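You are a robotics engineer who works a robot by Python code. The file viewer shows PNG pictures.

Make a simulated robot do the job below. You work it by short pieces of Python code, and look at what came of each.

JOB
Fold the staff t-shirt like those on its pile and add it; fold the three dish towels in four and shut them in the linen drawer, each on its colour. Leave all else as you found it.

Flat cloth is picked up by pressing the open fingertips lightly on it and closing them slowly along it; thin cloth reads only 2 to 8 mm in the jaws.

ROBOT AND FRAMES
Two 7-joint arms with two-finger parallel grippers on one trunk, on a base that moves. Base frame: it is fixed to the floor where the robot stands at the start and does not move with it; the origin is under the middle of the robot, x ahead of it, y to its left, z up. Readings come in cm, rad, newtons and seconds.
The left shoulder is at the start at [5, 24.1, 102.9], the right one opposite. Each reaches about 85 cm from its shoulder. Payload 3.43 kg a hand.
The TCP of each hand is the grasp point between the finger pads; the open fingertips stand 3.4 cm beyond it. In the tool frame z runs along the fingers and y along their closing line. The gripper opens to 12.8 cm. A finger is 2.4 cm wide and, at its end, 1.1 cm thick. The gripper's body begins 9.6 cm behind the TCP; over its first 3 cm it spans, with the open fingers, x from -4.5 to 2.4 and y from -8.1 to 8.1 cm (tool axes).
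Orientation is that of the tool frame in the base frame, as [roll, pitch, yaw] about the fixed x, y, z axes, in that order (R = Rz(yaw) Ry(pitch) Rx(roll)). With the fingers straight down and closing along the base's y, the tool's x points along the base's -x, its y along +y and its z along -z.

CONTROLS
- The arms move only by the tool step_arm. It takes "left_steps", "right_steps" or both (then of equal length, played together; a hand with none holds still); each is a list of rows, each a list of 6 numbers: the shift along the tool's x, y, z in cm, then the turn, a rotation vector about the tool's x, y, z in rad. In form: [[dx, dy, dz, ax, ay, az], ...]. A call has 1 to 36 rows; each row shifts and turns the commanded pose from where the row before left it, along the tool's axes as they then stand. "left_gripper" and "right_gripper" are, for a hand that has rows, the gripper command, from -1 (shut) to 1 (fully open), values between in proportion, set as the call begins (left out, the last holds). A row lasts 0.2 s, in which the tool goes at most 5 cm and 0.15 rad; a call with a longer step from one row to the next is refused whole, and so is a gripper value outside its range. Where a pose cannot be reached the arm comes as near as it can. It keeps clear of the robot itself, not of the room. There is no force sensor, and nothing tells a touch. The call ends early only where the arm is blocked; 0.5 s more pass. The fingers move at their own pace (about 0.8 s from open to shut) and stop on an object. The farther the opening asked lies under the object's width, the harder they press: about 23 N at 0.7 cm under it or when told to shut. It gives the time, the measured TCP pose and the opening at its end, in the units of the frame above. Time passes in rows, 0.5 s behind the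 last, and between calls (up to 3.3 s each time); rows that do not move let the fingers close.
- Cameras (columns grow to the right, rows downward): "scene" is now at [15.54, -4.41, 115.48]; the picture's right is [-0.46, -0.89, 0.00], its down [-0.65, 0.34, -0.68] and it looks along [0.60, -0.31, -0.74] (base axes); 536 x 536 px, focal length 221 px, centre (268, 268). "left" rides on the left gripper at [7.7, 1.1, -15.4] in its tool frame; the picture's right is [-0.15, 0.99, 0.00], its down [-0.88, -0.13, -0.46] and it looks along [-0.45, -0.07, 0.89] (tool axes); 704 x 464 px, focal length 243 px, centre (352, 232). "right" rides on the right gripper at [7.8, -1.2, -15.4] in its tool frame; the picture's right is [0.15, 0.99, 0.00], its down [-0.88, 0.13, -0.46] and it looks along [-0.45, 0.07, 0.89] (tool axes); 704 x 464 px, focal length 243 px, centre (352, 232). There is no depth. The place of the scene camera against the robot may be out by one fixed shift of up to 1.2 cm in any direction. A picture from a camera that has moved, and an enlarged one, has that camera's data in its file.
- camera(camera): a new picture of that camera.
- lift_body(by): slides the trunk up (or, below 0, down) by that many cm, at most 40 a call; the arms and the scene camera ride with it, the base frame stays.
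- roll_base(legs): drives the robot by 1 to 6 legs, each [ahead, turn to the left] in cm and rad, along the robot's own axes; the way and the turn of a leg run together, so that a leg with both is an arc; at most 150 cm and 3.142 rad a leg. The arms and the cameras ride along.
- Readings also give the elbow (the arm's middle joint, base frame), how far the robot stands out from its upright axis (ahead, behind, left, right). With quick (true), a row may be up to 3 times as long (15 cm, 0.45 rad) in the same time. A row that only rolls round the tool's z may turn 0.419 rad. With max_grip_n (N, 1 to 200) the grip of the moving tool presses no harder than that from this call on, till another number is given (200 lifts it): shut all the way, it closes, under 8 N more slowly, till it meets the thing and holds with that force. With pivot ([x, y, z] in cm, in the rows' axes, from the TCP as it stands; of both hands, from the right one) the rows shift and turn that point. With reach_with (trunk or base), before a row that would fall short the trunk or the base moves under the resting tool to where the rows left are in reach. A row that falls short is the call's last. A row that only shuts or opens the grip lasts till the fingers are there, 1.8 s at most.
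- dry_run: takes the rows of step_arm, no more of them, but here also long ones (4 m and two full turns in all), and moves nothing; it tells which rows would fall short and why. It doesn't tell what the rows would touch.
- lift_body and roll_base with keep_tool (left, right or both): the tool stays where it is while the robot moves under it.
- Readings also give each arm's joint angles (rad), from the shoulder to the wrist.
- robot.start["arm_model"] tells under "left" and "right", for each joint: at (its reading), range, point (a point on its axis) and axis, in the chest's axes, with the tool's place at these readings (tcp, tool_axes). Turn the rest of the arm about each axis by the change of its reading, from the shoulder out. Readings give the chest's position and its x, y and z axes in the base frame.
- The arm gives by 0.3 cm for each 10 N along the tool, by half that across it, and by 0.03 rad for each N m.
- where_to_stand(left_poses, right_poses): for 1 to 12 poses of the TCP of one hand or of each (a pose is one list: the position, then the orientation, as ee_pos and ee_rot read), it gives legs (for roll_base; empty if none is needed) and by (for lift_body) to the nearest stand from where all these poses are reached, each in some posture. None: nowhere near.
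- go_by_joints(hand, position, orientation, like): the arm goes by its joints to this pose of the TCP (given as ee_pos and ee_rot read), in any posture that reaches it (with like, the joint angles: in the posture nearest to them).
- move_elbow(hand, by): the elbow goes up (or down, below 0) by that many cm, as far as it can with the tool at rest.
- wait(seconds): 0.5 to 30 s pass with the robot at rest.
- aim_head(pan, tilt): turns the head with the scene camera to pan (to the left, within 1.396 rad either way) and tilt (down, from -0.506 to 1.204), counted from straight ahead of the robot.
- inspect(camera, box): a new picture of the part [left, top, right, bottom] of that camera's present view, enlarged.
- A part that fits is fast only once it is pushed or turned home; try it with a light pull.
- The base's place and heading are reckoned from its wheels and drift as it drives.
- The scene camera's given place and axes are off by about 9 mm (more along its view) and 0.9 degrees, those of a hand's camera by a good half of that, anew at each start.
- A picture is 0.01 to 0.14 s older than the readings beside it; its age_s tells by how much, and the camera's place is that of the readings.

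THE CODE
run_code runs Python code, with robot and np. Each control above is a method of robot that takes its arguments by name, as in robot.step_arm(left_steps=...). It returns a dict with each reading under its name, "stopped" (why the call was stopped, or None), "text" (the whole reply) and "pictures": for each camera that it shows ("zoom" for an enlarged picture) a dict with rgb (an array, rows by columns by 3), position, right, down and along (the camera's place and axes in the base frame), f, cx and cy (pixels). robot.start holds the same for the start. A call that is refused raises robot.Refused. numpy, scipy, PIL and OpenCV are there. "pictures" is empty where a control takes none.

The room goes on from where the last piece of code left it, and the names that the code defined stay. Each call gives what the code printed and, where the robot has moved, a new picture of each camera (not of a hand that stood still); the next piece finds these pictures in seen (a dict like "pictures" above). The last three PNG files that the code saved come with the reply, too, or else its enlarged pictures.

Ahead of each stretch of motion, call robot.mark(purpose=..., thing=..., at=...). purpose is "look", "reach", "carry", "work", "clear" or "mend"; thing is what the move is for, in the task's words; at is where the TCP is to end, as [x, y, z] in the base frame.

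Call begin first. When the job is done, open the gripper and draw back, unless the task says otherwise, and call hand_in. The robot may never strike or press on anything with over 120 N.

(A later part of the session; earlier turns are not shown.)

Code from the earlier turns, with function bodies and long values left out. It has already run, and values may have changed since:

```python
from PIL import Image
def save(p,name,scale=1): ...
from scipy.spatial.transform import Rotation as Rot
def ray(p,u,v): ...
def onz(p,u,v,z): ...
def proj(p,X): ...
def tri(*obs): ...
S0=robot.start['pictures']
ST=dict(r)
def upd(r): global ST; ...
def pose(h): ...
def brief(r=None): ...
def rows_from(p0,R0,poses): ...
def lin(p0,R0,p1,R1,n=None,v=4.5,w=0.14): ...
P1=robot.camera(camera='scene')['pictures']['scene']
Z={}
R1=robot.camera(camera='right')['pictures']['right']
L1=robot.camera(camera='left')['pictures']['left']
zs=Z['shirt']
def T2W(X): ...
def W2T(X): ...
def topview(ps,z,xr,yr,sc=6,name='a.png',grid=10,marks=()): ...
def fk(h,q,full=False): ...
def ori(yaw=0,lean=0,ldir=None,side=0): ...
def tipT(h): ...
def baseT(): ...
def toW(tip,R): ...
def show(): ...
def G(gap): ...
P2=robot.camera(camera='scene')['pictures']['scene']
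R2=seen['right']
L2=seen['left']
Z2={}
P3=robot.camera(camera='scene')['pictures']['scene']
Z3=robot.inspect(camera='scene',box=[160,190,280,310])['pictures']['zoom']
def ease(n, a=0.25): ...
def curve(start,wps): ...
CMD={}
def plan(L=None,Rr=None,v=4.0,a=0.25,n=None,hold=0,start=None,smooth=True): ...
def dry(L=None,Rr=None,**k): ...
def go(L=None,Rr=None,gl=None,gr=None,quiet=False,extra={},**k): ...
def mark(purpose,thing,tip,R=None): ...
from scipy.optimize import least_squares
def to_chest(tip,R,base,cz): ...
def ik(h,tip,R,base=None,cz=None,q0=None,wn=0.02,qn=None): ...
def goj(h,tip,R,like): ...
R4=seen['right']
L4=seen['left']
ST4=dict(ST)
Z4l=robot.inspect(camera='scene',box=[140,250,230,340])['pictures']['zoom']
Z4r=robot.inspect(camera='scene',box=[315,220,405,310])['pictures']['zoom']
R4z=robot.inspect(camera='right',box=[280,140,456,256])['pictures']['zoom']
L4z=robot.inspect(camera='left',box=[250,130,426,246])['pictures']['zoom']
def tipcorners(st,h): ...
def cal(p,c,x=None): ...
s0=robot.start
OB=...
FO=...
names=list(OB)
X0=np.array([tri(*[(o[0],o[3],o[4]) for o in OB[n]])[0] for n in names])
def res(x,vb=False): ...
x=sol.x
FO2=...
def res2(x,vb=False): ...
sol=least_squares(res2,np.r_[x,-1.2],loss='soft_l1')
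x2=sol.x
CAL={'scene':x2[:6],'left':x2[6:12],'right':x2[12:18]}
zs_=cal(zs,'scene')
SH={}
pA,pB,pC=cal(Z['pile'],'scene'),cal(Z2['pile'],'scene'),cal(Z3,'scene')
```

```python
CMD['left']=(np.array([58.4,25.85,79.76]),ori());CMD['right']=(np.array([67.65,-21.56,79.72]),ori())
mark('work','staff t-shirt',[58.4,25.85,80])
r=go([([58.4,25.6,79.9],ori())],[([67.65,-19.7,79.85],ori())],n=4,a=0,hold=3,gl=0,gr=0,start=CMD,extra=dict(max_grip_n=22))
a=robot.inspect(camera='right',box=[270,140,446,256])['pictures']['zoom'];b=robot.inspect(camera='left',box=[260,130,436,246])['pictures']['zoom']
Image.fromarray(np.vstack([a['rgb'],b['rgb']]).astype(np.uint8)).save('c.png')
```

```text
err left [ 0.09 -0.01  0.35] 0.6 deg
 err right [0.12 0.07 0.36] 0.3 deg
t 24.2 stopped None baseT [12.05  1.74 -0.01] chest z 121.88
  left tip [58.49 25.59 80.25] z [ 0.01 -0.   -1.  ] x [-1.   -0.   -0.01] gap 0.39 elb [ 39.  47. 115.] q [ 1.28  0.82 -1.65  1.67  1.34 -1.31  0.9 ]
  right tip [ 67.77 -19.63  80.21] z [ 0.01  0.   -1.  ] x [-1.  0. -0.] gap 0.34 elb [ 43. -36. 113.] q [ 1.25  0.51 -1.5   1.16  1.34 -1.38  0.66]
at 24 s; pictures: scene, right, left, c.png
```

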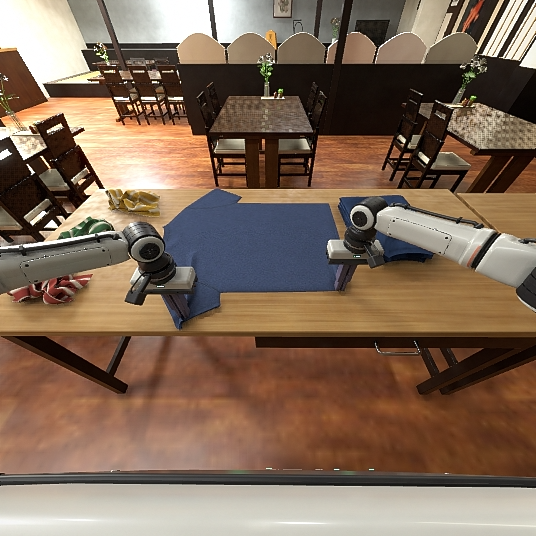

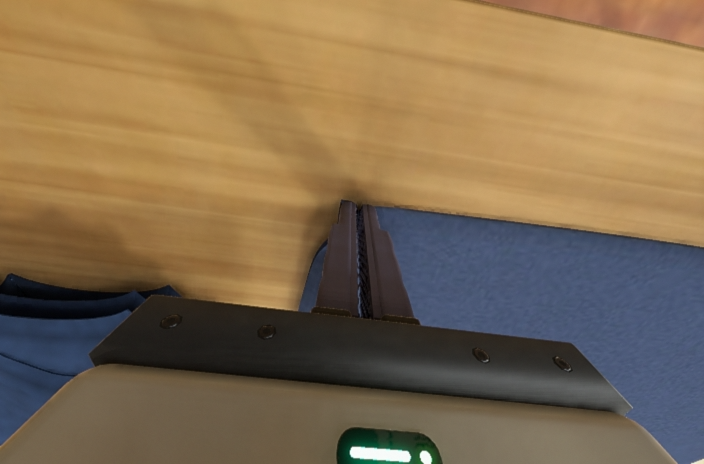

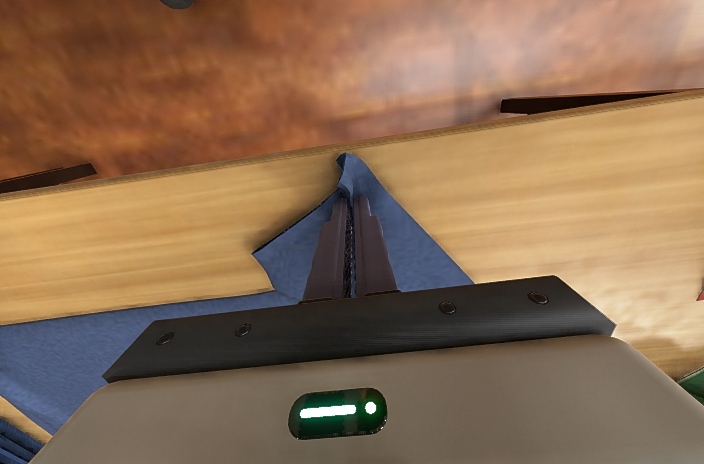

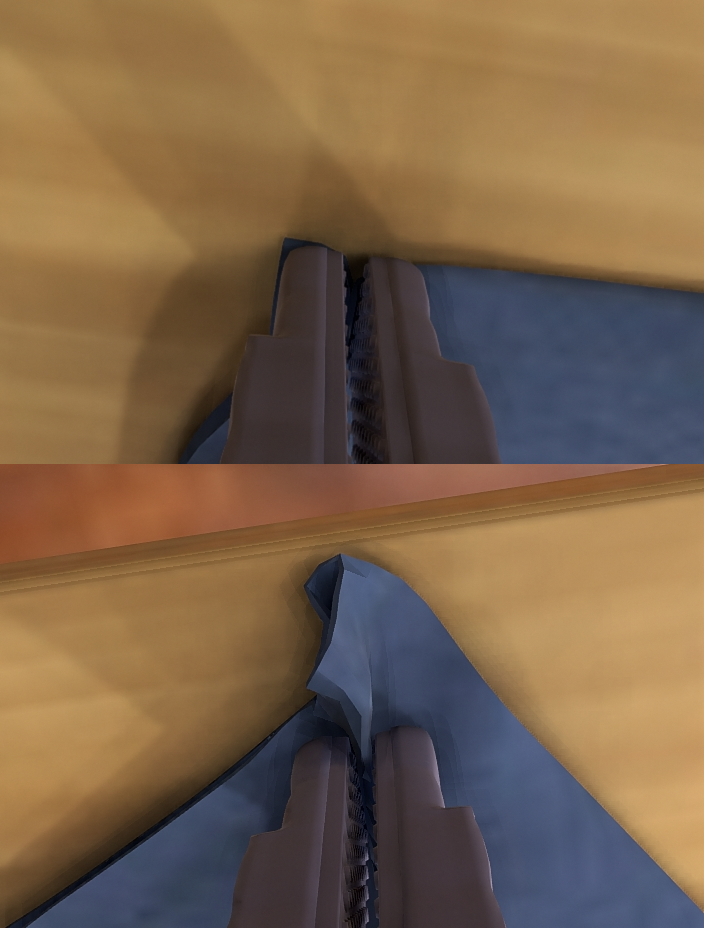

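```python
L=[([57.2,25.7,82],ori()),([43.4,25.7,82.5],ori())];Rr=[([66.5,-19.8,82],ori()),([52.65,-19.8,82.5],ori())]
if dry(L,Rr,start=CMD,v=1.8):
    mark('work','staff t-shirt',[43.4,25.7,82.5])
    go(L,Rr,start=CMD,v=1.8)
def snap(c='scene',box=None):
    if box is None: return cal(robot.camera(camera=c)['pictures'][c],c)
    return cal(robot.inspect(camera=c,box=[int(v) for v in box])['pictures']['zoom'],c)
def look(xr,yr,z=80.2,sc=10,name='a.png',cam='scene',tiles=2,marks=(),grid=10):
    p=snap(cam);H,W=p['rgb'].shape[:2]
    c=proj(p,T2W([[x,y,z] for x in xr for y in yr]));lo=np.clip(c.min(0),0,[W,H]);hi=np.clip(c.max(0),0,[W,H])
    s=max(90,(hi-lo).max()/tiles+4);ps=[p];sh=s*H/W
    for u in np.arange(lo[0],hi[0]-2,s-4):
        for v in np.arange(lo[1],hi[1]-2,sh-4):
            u_=min(u,W-s);v_=min(v,H-sh);ps.append(snap(cam,[u_,v_,u_+s,v_+sh]))
    topview(ps,z,xr,yr,sc=sc,name=name,marks=marks,grid=grid);return ps
PS5=look((35,135),(-45,65))
```

```text
11 rows: every row is in reach
 err left [-0.14 -0.01 -0.12] 0.3 deg
 err right [-0.06 -0.06 -0.04] 0.2 deg
t 26.9 stopped None baseT [12.05  1.74 -0.01] chest z 121.89
  left tip [43.26 25.69 82.38] z [ 0. -0. -1.] x [-1. -0. -0.] gap 0.39 elb [ 32.  53. 117.] q [ 1.25  1.12 -1.7   2.28  1.18 -1.35  1.23]
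  right tip [ 52.59 -19.86  82.46] z [-0.  0. -1.] x [-1.  0.  0.] gap 0.34 elb [ 37. -45. 114.] q [ 1.2   0.86 -1.52  1.92  1.26 -1.44  1.07]
at 27 s; pictures: scene, right, left, a.png
```

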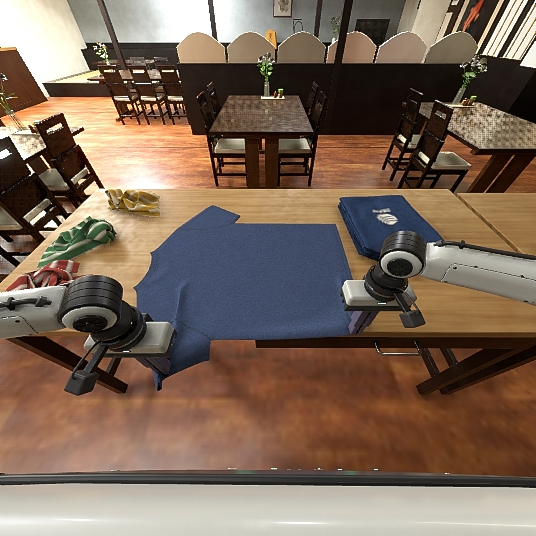

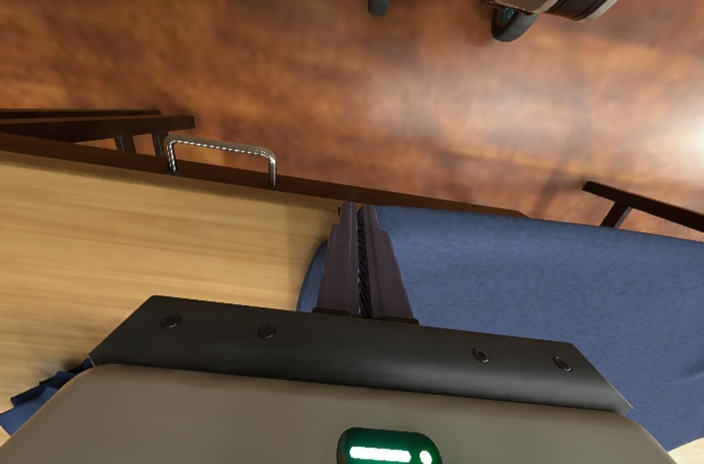

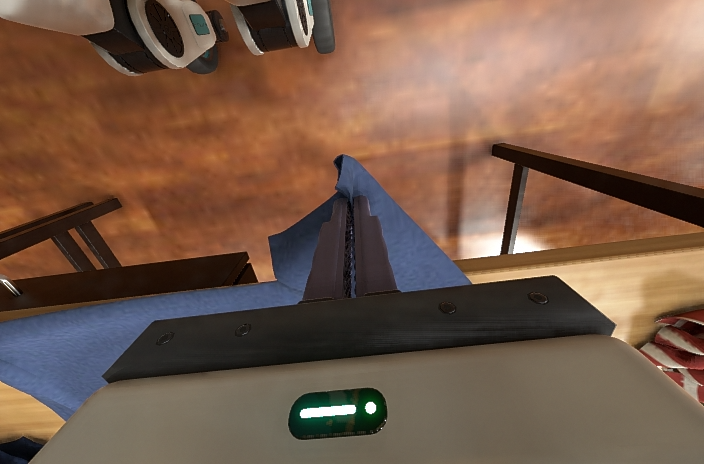

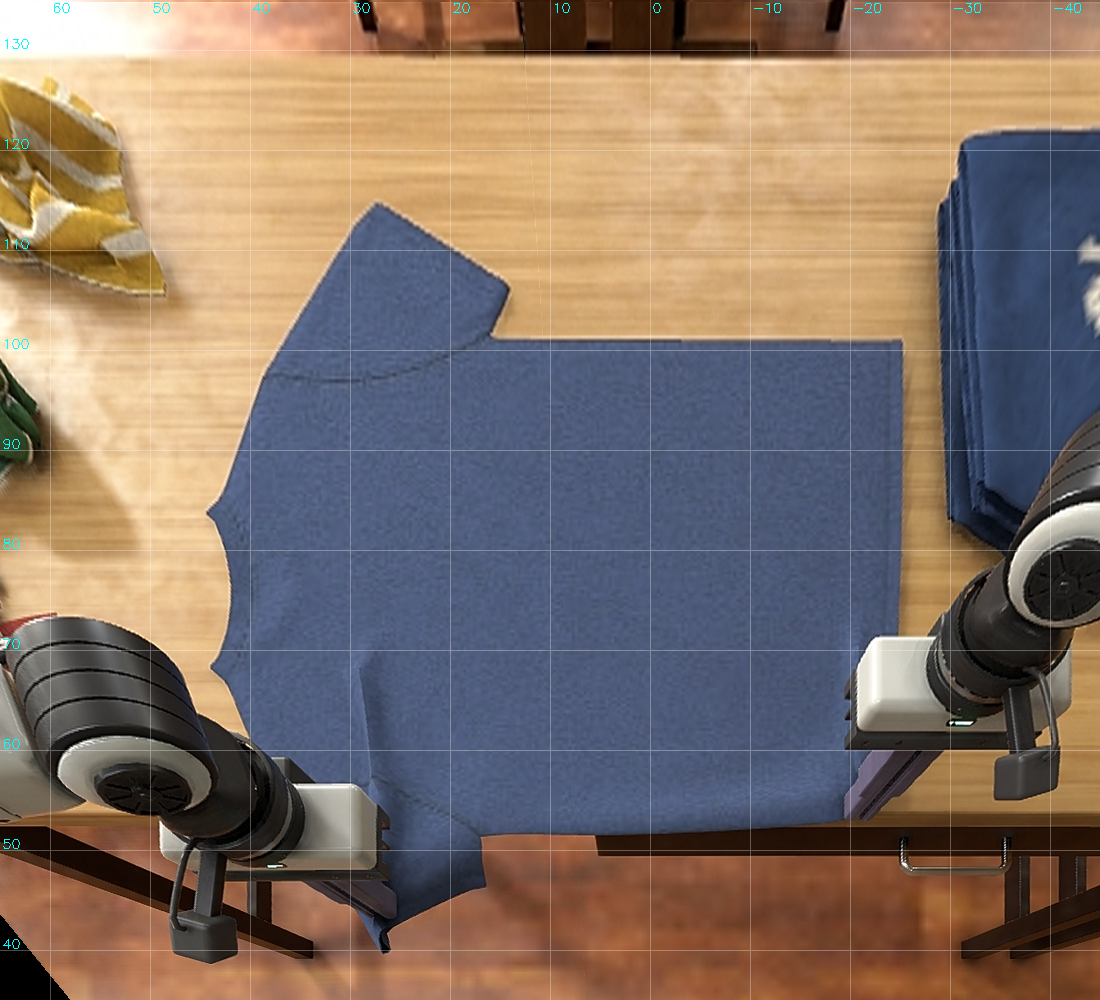

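```python
L=[([48.8,25.7,91.8],ori(0,0)),([60.8,25.7,96.2],ori(0,-10))];Rr=[([55.2,-19.8,85.6],ori(0,0)),([60.8,-19.8,87.3],ori(0,-10))]
if dry(L,Rr,v=2.5):
    mark('work','staff t-shirt',[60.8,25.7,96.2])
    go(L,Rr,v=2.5)
for h,tp in(('left',[77.5,25.7,82.5]),('right',[68,-19.8,82])):
    for ln in(-30,-40,-50):
        print(h,ln,*ik(h,tp,ori(0,ln),base=[33,1.7,0],q0=ST[h+'_joint angles'])[:2])
    print(*ik(h,*tipT(h),base=[33,1.7,0],q0=ST[h+'_joint angles'])[:2])
```

```text
11 rows: every row is in reach
 err left [ 0.16 -0.2   0.04] 0.1 deg
 err right [ 0.07  0.01 -0.09] 0.2 deg
t 29.9 stopped None baseT [12.05  1.74 -0.01] chest z 121.85
  left tip [60.96 25.5  96.24] z [-0.17  0.   -0.99] x [-0.99 -0.    0.17] gap 0.39 elb [ 42.  44. 122.] q [ 1.57  0.71 -1.54  1.44  1.68 -1.73  0.74]
  right tip [ 60.87 -19.79  87.21] z [-0.17  0.   -0.98] x [-0.98  0.    0.17] gap 0.34 elb [ 42. -39. 116.] q [ 1.33  0.61 -1.44  1.38  1.5  -1.65  0.76]
left -30 [ 1.3   0.49 -1.62  1.01  1.72 -1.75  0.52] 3.1632544490559266e-05
left -40 [ 1.26  0.26 -1.61  0.54  1.72 -1.93  0.3 ] 0.00013352465708971797
left -50 [ 1.28  0.05 -2.29  0.13  2.31 -1.99  0.06] 2.051480831792814
[ 1.57  1.12 -1.53  2.34  1.76 -1.66  1.22] 3.090668431323121e-05
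right -30 [ 1.16  0.7  -1.51  1.54  1.66 -1.71  0.85] 6.300827153393117e-06
right -40 [ 1.14  0.58 -1.5   1.29  1.73 -1.84  0.74] 8.72347397565784e-06
right -50 [ 1.15  0.44 -1.55  1.    1.81 -1.96  0.6 ] 0.00037936569579394497
[ 1.2   1.02 -1.48  2.29  1.45 -1.58  1.26] 3.429192909171326e-05
at 30 s; pictures: scene, right, left
```

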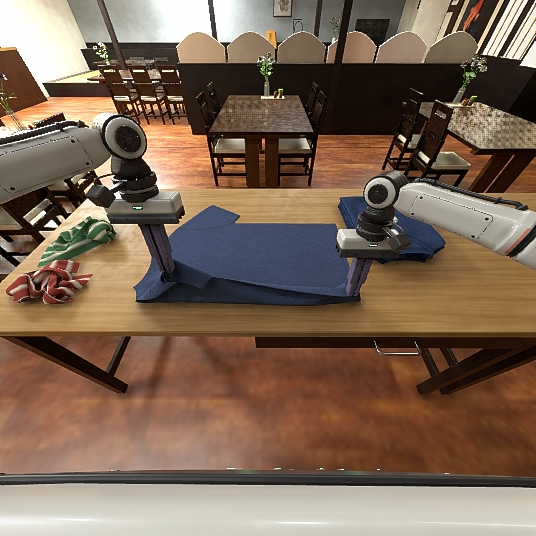

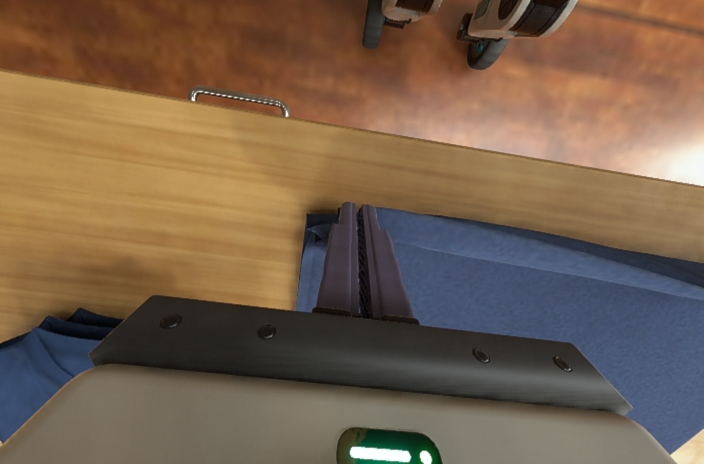

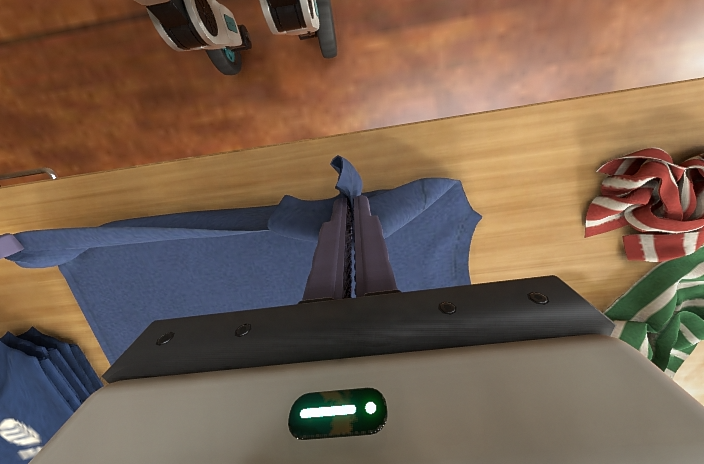

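```python
mark('work','staff t-shirt',[60.8,25.7,96.2])
r=upd(robot.roll_base(legs=[[20.5,0.003]],keep_tool='both'));show()
L=[([72.3,25.7,92],ori(0,-25)),([77.3,25.7,84.5],ori(0,-38))];Rr=[([65.8,-19.8,86],ori(0,-28)),([68.2,-19.8,83.0],ori(0,-45))]
if not r['stopped'] and dry(L,Rr,v=2.5):
    mark('work','staff t-shirt',[77.3,25.7,84.5])
    go(L,Rr,v=2.5)
    PS6=look((50,125),(-40,60))
```

```text
t 35.0 stopped None baseT [32.2   1.52 -0.01] chest z 121.89
  left tip [60.52 25.88 96.14] z [-0.18  0.   -0.98] x [-0.98 -0.    0.18] gap 0.39 elb [ 52.  53. 121.] q [ 1.54  1.13 -1.5   2.31  1.76 -1.68  1.2 ]
  right tip [ 60.41 -19.54  87.36] z [-0.17  0.   -0.98] x [-0.98 -0.    0.17] gap 0.34 elb [ 54. -48. 116.] q [ 1.22  1.   -1.49  2.27  1.46 -1.58  1.25]
10 rows: every row is in reach
 err left [ 0.13 -0.11  0.12] 0.2 deg
 err right [-0.18 -0.1  -0.13] 0.4 deg
t 37.7 stopped None baseT [32.2   1.52 -0.01] chest z 121.9
  left tip [77.43 25.59 84.62] z [-0.61  0.   -0.79] x [-0.79 -0.    0.61] gap 0.39 elb [ 66.  34. 114.] q [ 1.32  0.32 -1.66  0.65  1.78 -1.91  0.35]
  right tip [ 68.02 -19.9   82.87] z [-0.7   0.   -0.71] x [-0.71 -0.    0.7 ] gap 0.34 elb [ 63. -35. 112.] q [ 1.22  0.49 -1.62  1.09  1.84 -1.88  0.64]
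at 38 s; pictures: scene, right, left, a.png
```

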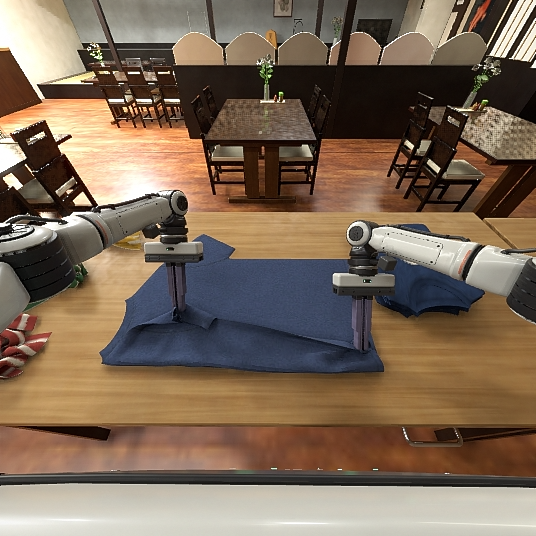

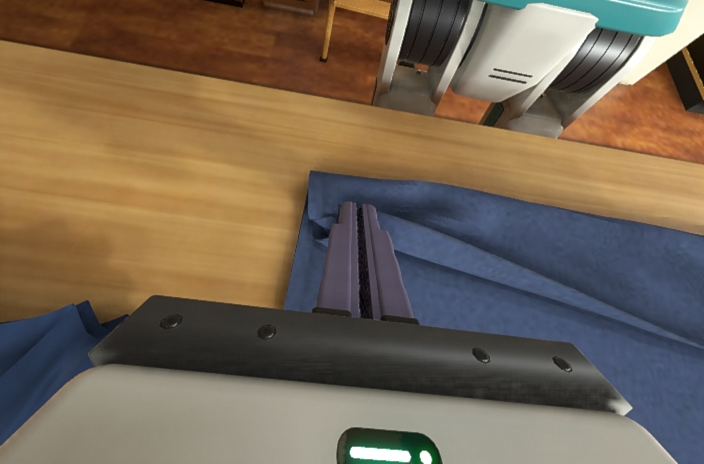

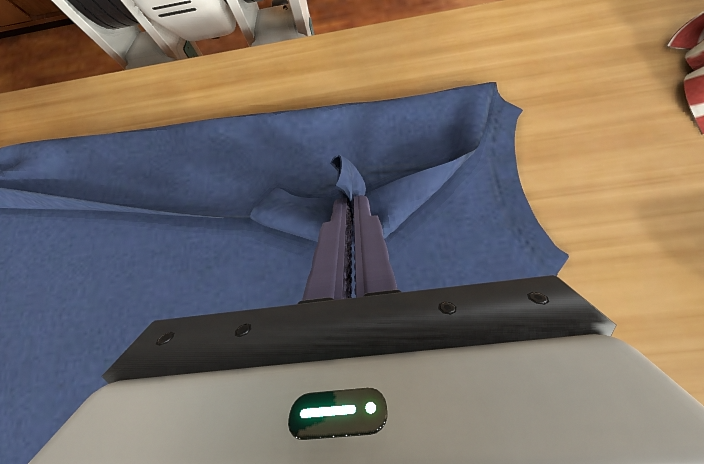

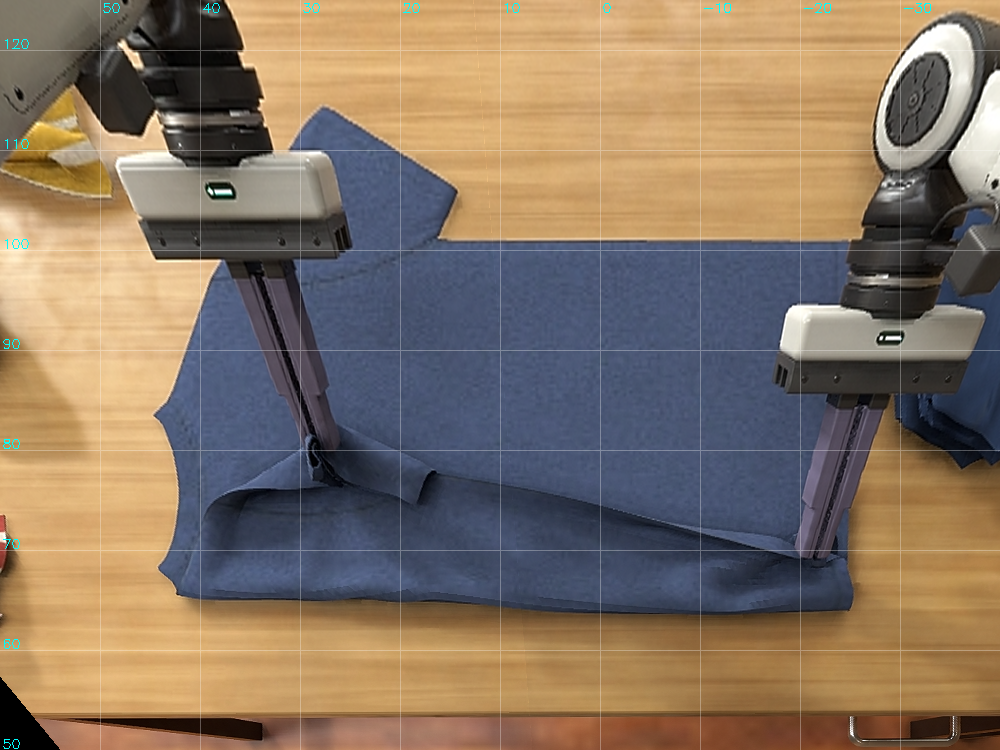

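```python
L=[([77.6,25.7,84.7],ori(0,-38)),([82,25.7,89],ori(0,-15)),([94,25.7,92],ori(0,12))];Rr=[([68.4,-19.8,83.1],ori(0,-45)),([73,-20,88],ori(0,-25)),([87,-20.5,91],ori(0,2))]
if dry(L,Rr,v=3.5):
    mark('clear','staff t-shirt',[94,25.7,92])
    upd(robot.step_arm(left_steps=[[0]*6]*2,right_steps=[[0]*6]*2,left_gripper=G(4),right_gripper=G(4)))
    go(L,Rr,v=3.5)
    PS7=look((50,125),(-40,60))
```

```text
9 rows: every row is in reach
 err left [ 0.03 -0.11  0.13] 0.7 deg
 err right [0.18 0.04 0.09] 0.3 deg
t 41.1 stopped None baseT [32.2   1.51 -0.01] chest z 121.89
  left tip [94.03 25.59 92.13] z [ 0.2  -0.   -0.98] x [-0.98  0.   -0.2 ] gap 3.99 elb [ 63.  42. 120.] q [ 1.51  0.62 -1.58  1.26  1.41 -1.35  0.65]
  right tip [ 87.18 -20.46  91.09] z [ 0.03 -0.   -1.  ] x [-1.    0.   -0.03] gap 4.07 elb [ 63. -39. 119.] q [ 1.46  0.63 -1.52  1.38  1.46 -1.52  0.75]
at 41 s; pictures: scene, right, left, a.png
```

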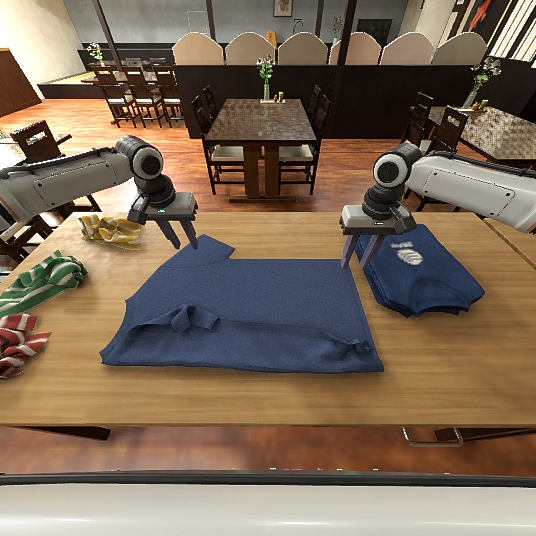

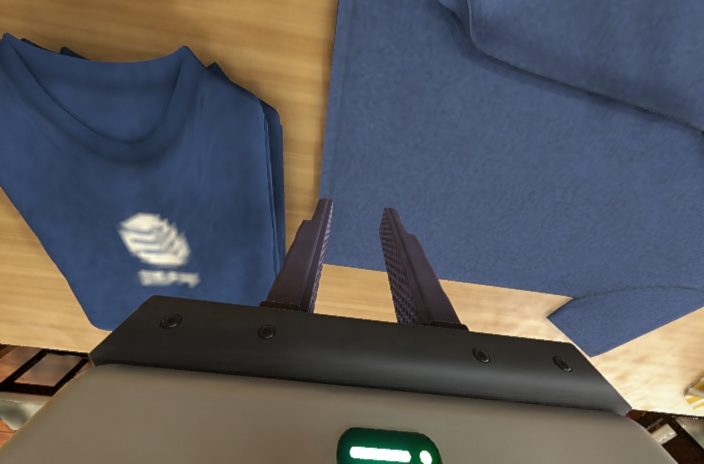

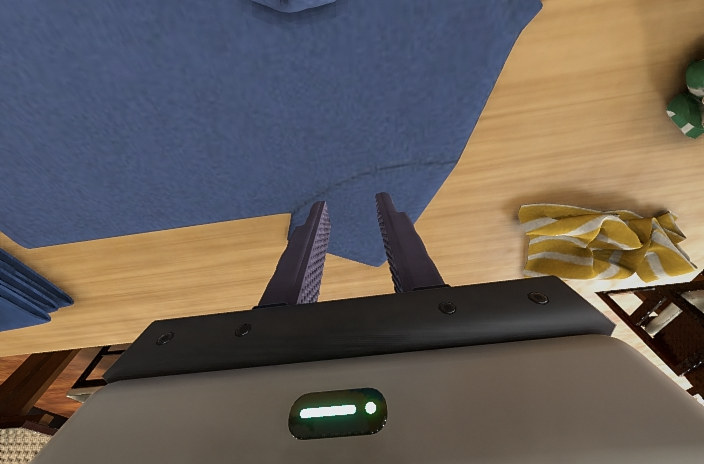

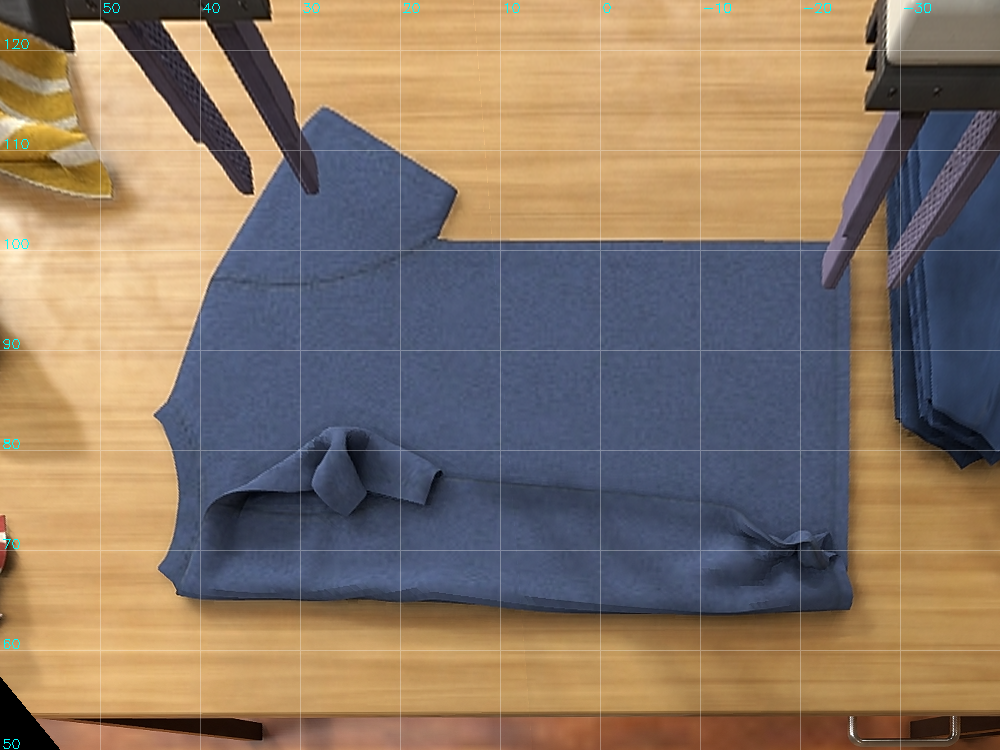

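```python
a=snap('scene',[115,275,225,385]);b=snap('scene',[305,300,395,390]);save(a,'a.png',2);save(b,'b.png',2)
```

```text
at 41 s; pictures: a.png, b.png
```

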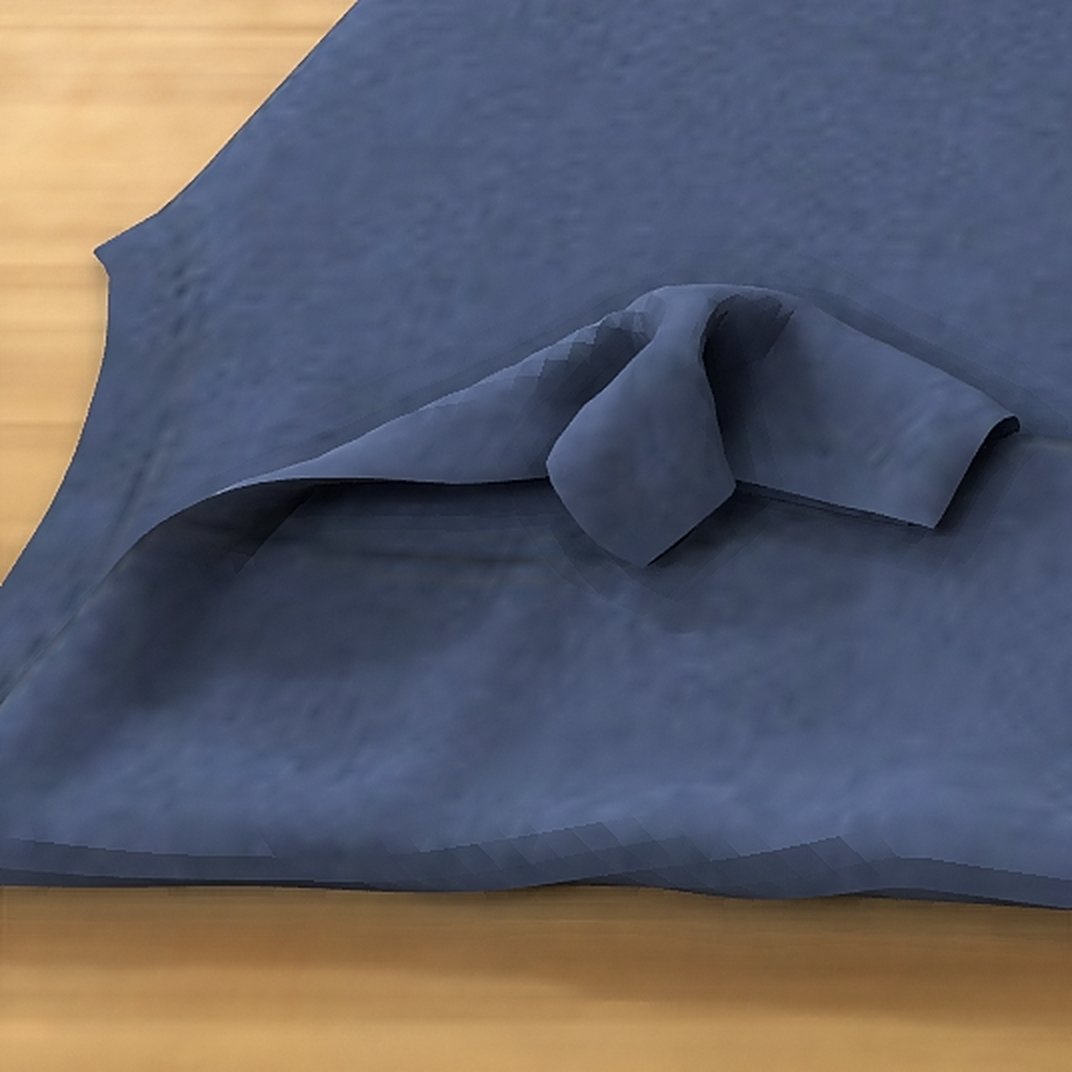

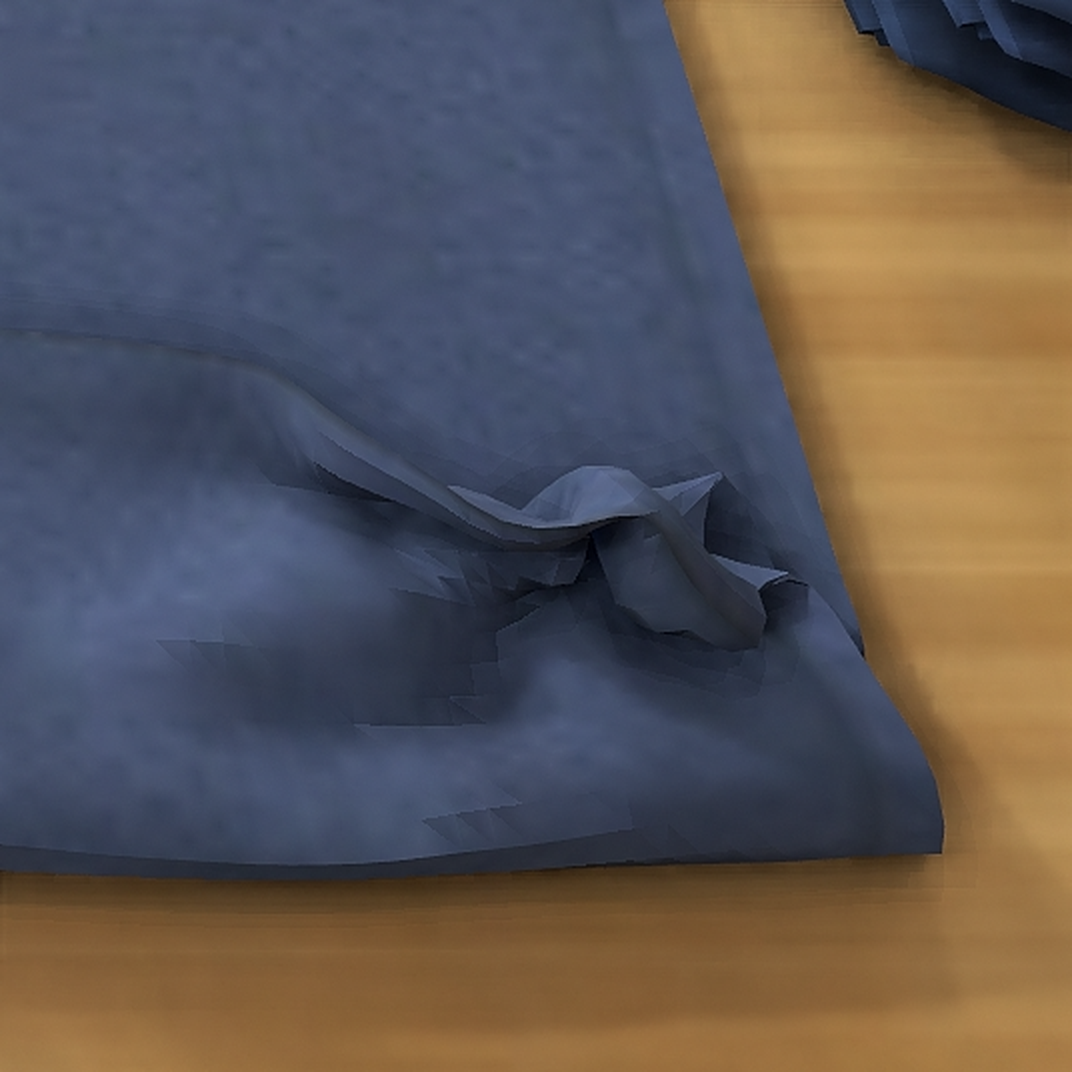

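```python
sA,sB=a,b
L=[([78,25,89],ori(0,12)),([68.5,24.5,85],ori(0,15))];Rr=[([74,-21,88],ori(0,8)),([65.5,-21,85],ori(0,10))]
if dry(L,Rr):
    mark('mend','staff t-shirt',[68.5,24.5,85])
    go(L,Rr,gl=2.0,gr=1.0)
    a=snap('left',[240,150,460,295]);b=snap('right',[250,150,470,295]);save(a,'a.png',1.5);save(b,'b.png',1.5)
```

```text
8 rows: every row is in reach
 err left [-0.24  0.02 -0.4 ] 0.4 deg
 err right [-0.15 -0.21 -0.11] 0.4 deg
t 43.1 stopped None baseT [32.2   1.51 -0.01] chest z 121.9
  left tip [68.26 24.52 84.6 ] z [ 0.26  0.   -0.96] x [-0.96 -0.   -0.26] gap 1.99 elb [ 52.  52. 117.] q [ 1.29  1.1  -1.75  2.37  0.91 -1.32  1.39]
  right tip [ 65.35 -21.21  84.89] z [ 0.18 -0.   -0.98] x [-0.98 -0.   -0.18] gap 1.01 elb [ 51. -50. 116.] q [ 1.23  1.11 -1.66  2.4   1.   -1.38  1.35]
at 43 s; pictures: scene, right, left, a.png, b.png
```

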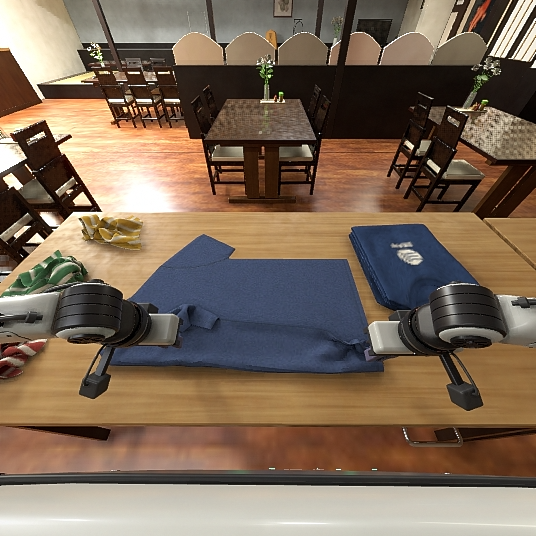

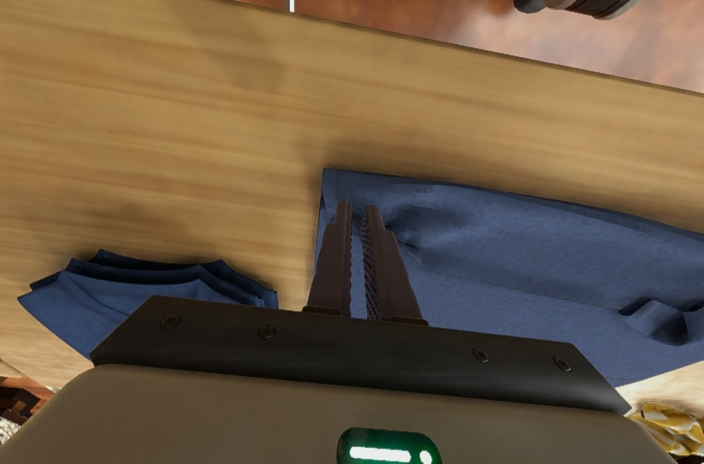

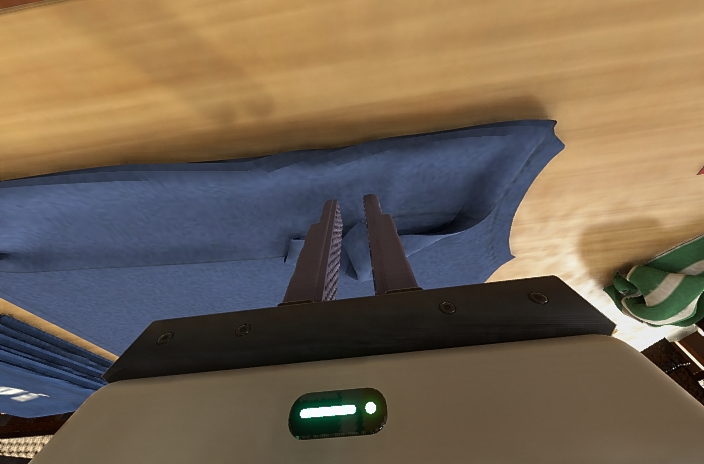

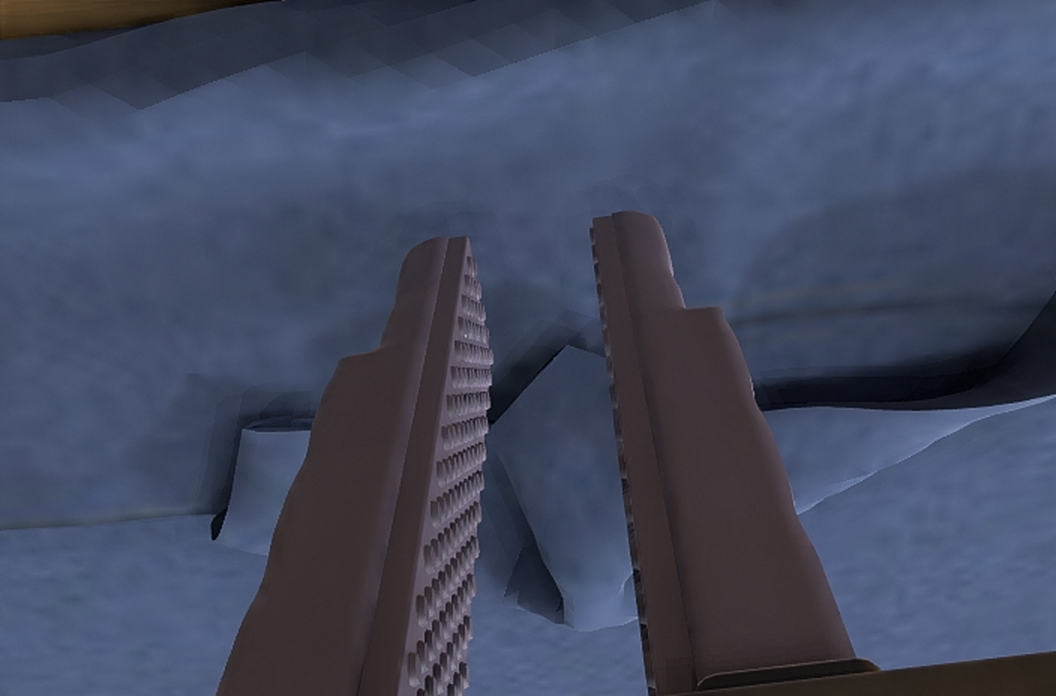

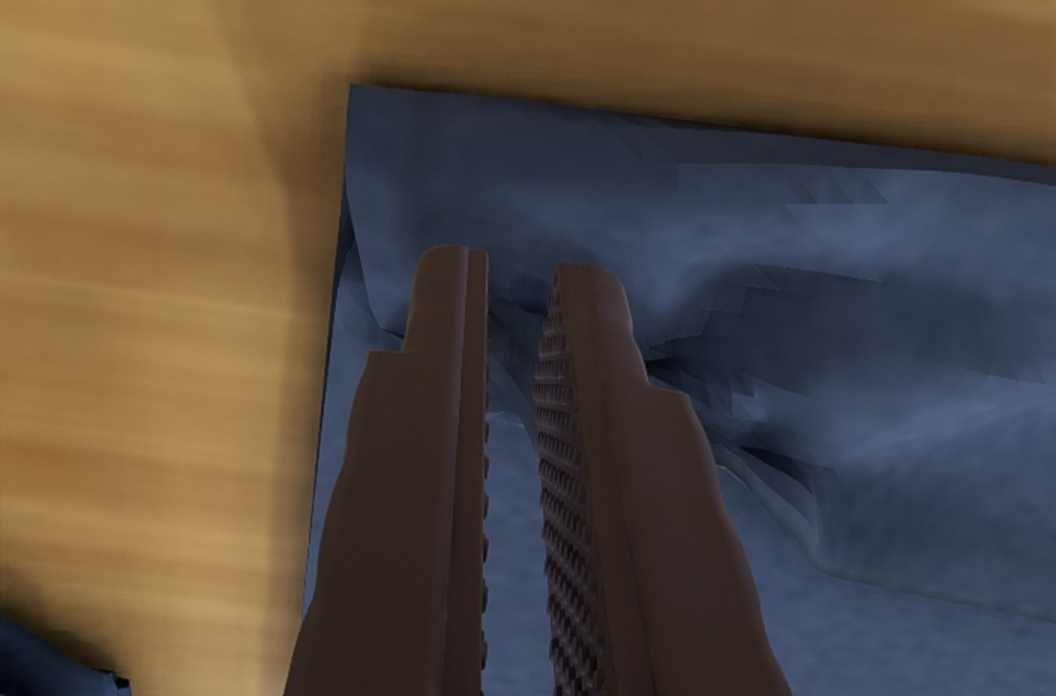

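```python
def triT(*o):
    X,e=tri(*o);return W2T(X),e
Lf=cal(seen['left'],'left');Rf=cal(seen['right'],'right')
print('tip',triT((sA,324,283.5),(a,567/1.5,346/1.5)))
print('low corner',triT((sA,467.5,263.5),(a,243/1.5,428/1.5),(Rf,655,298)))
print('fold corner',triT((sA,509,212),(a,213/1.5,535/1.5)))
print('seam',triT((sA,255,279),(a,800/1.5,305/1.5)))
print('hem lip',triT((sB,379,324),(b,495/1.5,300/1.5)))
print('hem corner',triT((sB,403.5,292),(b,383/1.5,332/1.5)))
print('hem fold',triT((sB,471,427),(b,350/1.5,85/1.5)))
print('edge kink',triT((sB,130,182),(b,818/1.5,568/1.5)))
```

```text
tip (array([72.85, 24.67, 81.47]), [0.04, 0.04])
low corner (array([73.76, 17.21, 81.65]), [0.12, 0.09, 0.21])
fold corner (array([76.95, 15.45, 81.85]), [0.09, 0.09])
seam (array([74.72, 30.11, 78.52]), [0.32, 0.32])
hem lip (array([ 67.15, -21.45,  82.44]), [0.08, 0.08])
hem corner (array([ 69.09, -23.53,  81.07]), [0.03, 0.03])
hem fold (array([ 63.96, -24.73,  80.56]), [0.01, 0.01])
edge kink (array([ 73.42, -12.76,  81.99]), [0.03, 0.03])
at 43 s; pictures: none, as the robot has not moved
```

```python
L=[([69.3,24.7,81.6],ori(0,5)),([71,24.7,80.95],ori(0,0)),([78,24.7,80.9],ori(0,0)),([88,24.7,80.95],ori(0,3)),([96,25.2,87],ori(0,15))]
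Rr=[([64.6,-20.6,82.4],ori(0,5)),([65.6,-20.7,81.5],ori(0,0)),([70,-21.2,81.3],ori(0,0)),([77,-22,81.1],ori(0,3)),([88,-21.5,87],ori(0,5))]
if dry(L,Rr,v=2.2):
    mark('mend','staff t-shirt',[96,25.2,87])
    go(L,Rr,v=2.2,gl=1.2)
    PS8=look((50,125),(-40,60))
```

```text
20 rows: every row is in reach
 err left [0.14 0.01 0.  ] 0.3 deg
 err right [0.15 0.19 0.11] 0.5 deg
t 47.6 stopped None baseT [32.2   1.51 -0.01] chest z 121.89
  left tip [96.14 25.21 87.  ] z [ 0.26 -0.   -0.97] x [-0.97  0.   -0.26] gap 1.2 elb [ 64.  41. 118.] q [ 1.44  0.57 -1.64  1.18  1.37 -1.19  0.66]
  right tip [ 88.15 -21.31  87.11] z [ 0.08  0.01 -1.  ] x [-1.   -0.   -0.08] gap 1.01 elb [ 62. -40. 117.] q [ 1.39  0.65 -1.54  1.38  1.4  -1.4   0.73]
at 48 s; pictures: scene, right, left, a.png
```

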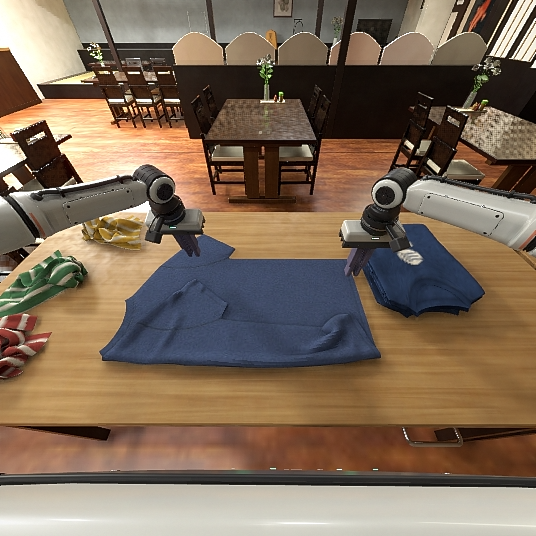

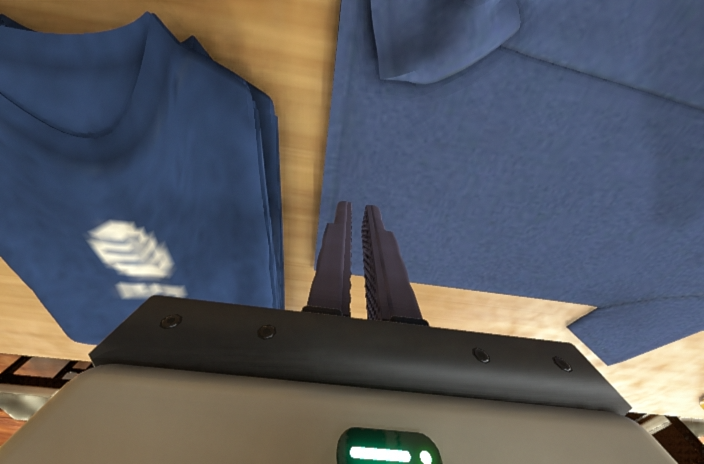

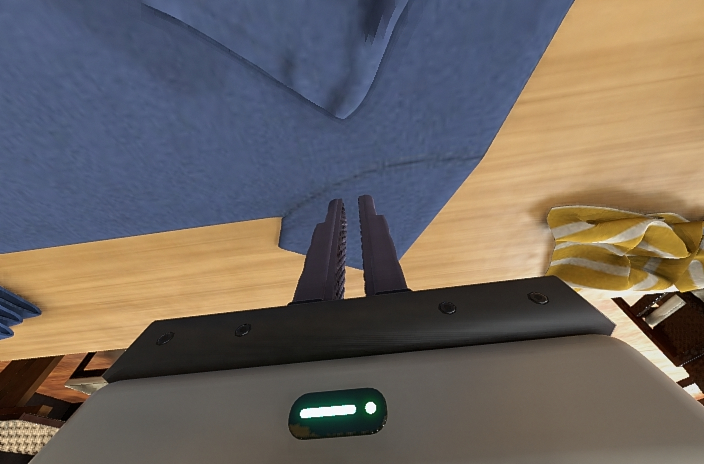

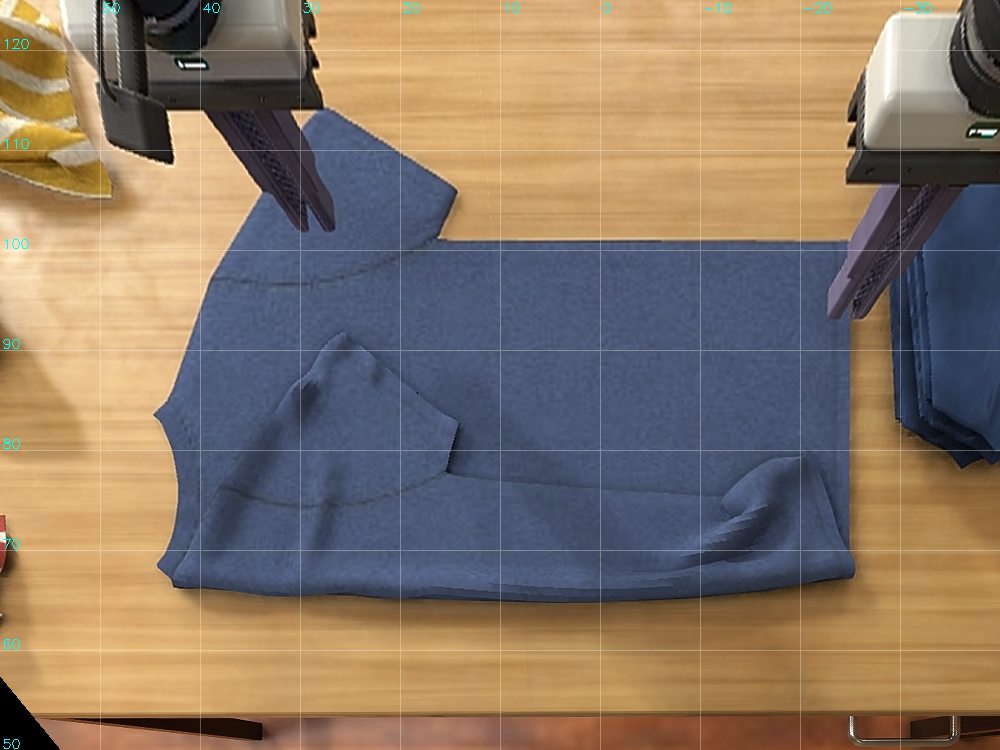

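```python
oL=ori(-90,1.8,180);oR=ori(90,1.8,180)
L=[([86,32,87.5],ori(-50,5,0)),([78.4,37,83.5],oL)];Rr=[([83,-21,87.5],ori(50,2,0)),([78.3,-20.6,84.5],oR)]
if dry(L,Rr):
    mark('mend','staff t-shirt',[78.4,37,80.2])
    go(L,Rr,gl=7.0,gr=5.2)
    look((50,125),(-40,60))
```

```text
14 rows: every row is in reach
 err left [ 0.05 -0.12  0.04] 0.2 deg
 err right [ 0.05  0.02 -0.08] 0.4 deg
t 50.8 stopped None baseT [32.2   1.51 -0.01] chest z 121.75
  left tip [78.45 36.88 83.54] z [-0.03  0.   -1.  ] x [0. 1. 0.] gap 7.01 elb [ 54.  51. 119.] q [ 1.42  1.04 -1.72  1.61  1.5  -1.32 -0.98]
  right tip [ 78.35 -20.58  84.42] z [-0.03 -0.   -1.  ] x [-0. -1.  0.] gap 5.15 elb [ 60. -43. 117.] q [ 1.39  0.77 -1.65  1.69  1.44 -1.4  -0.64]
at 51 s; pictures: scene, right, left, a.png
```

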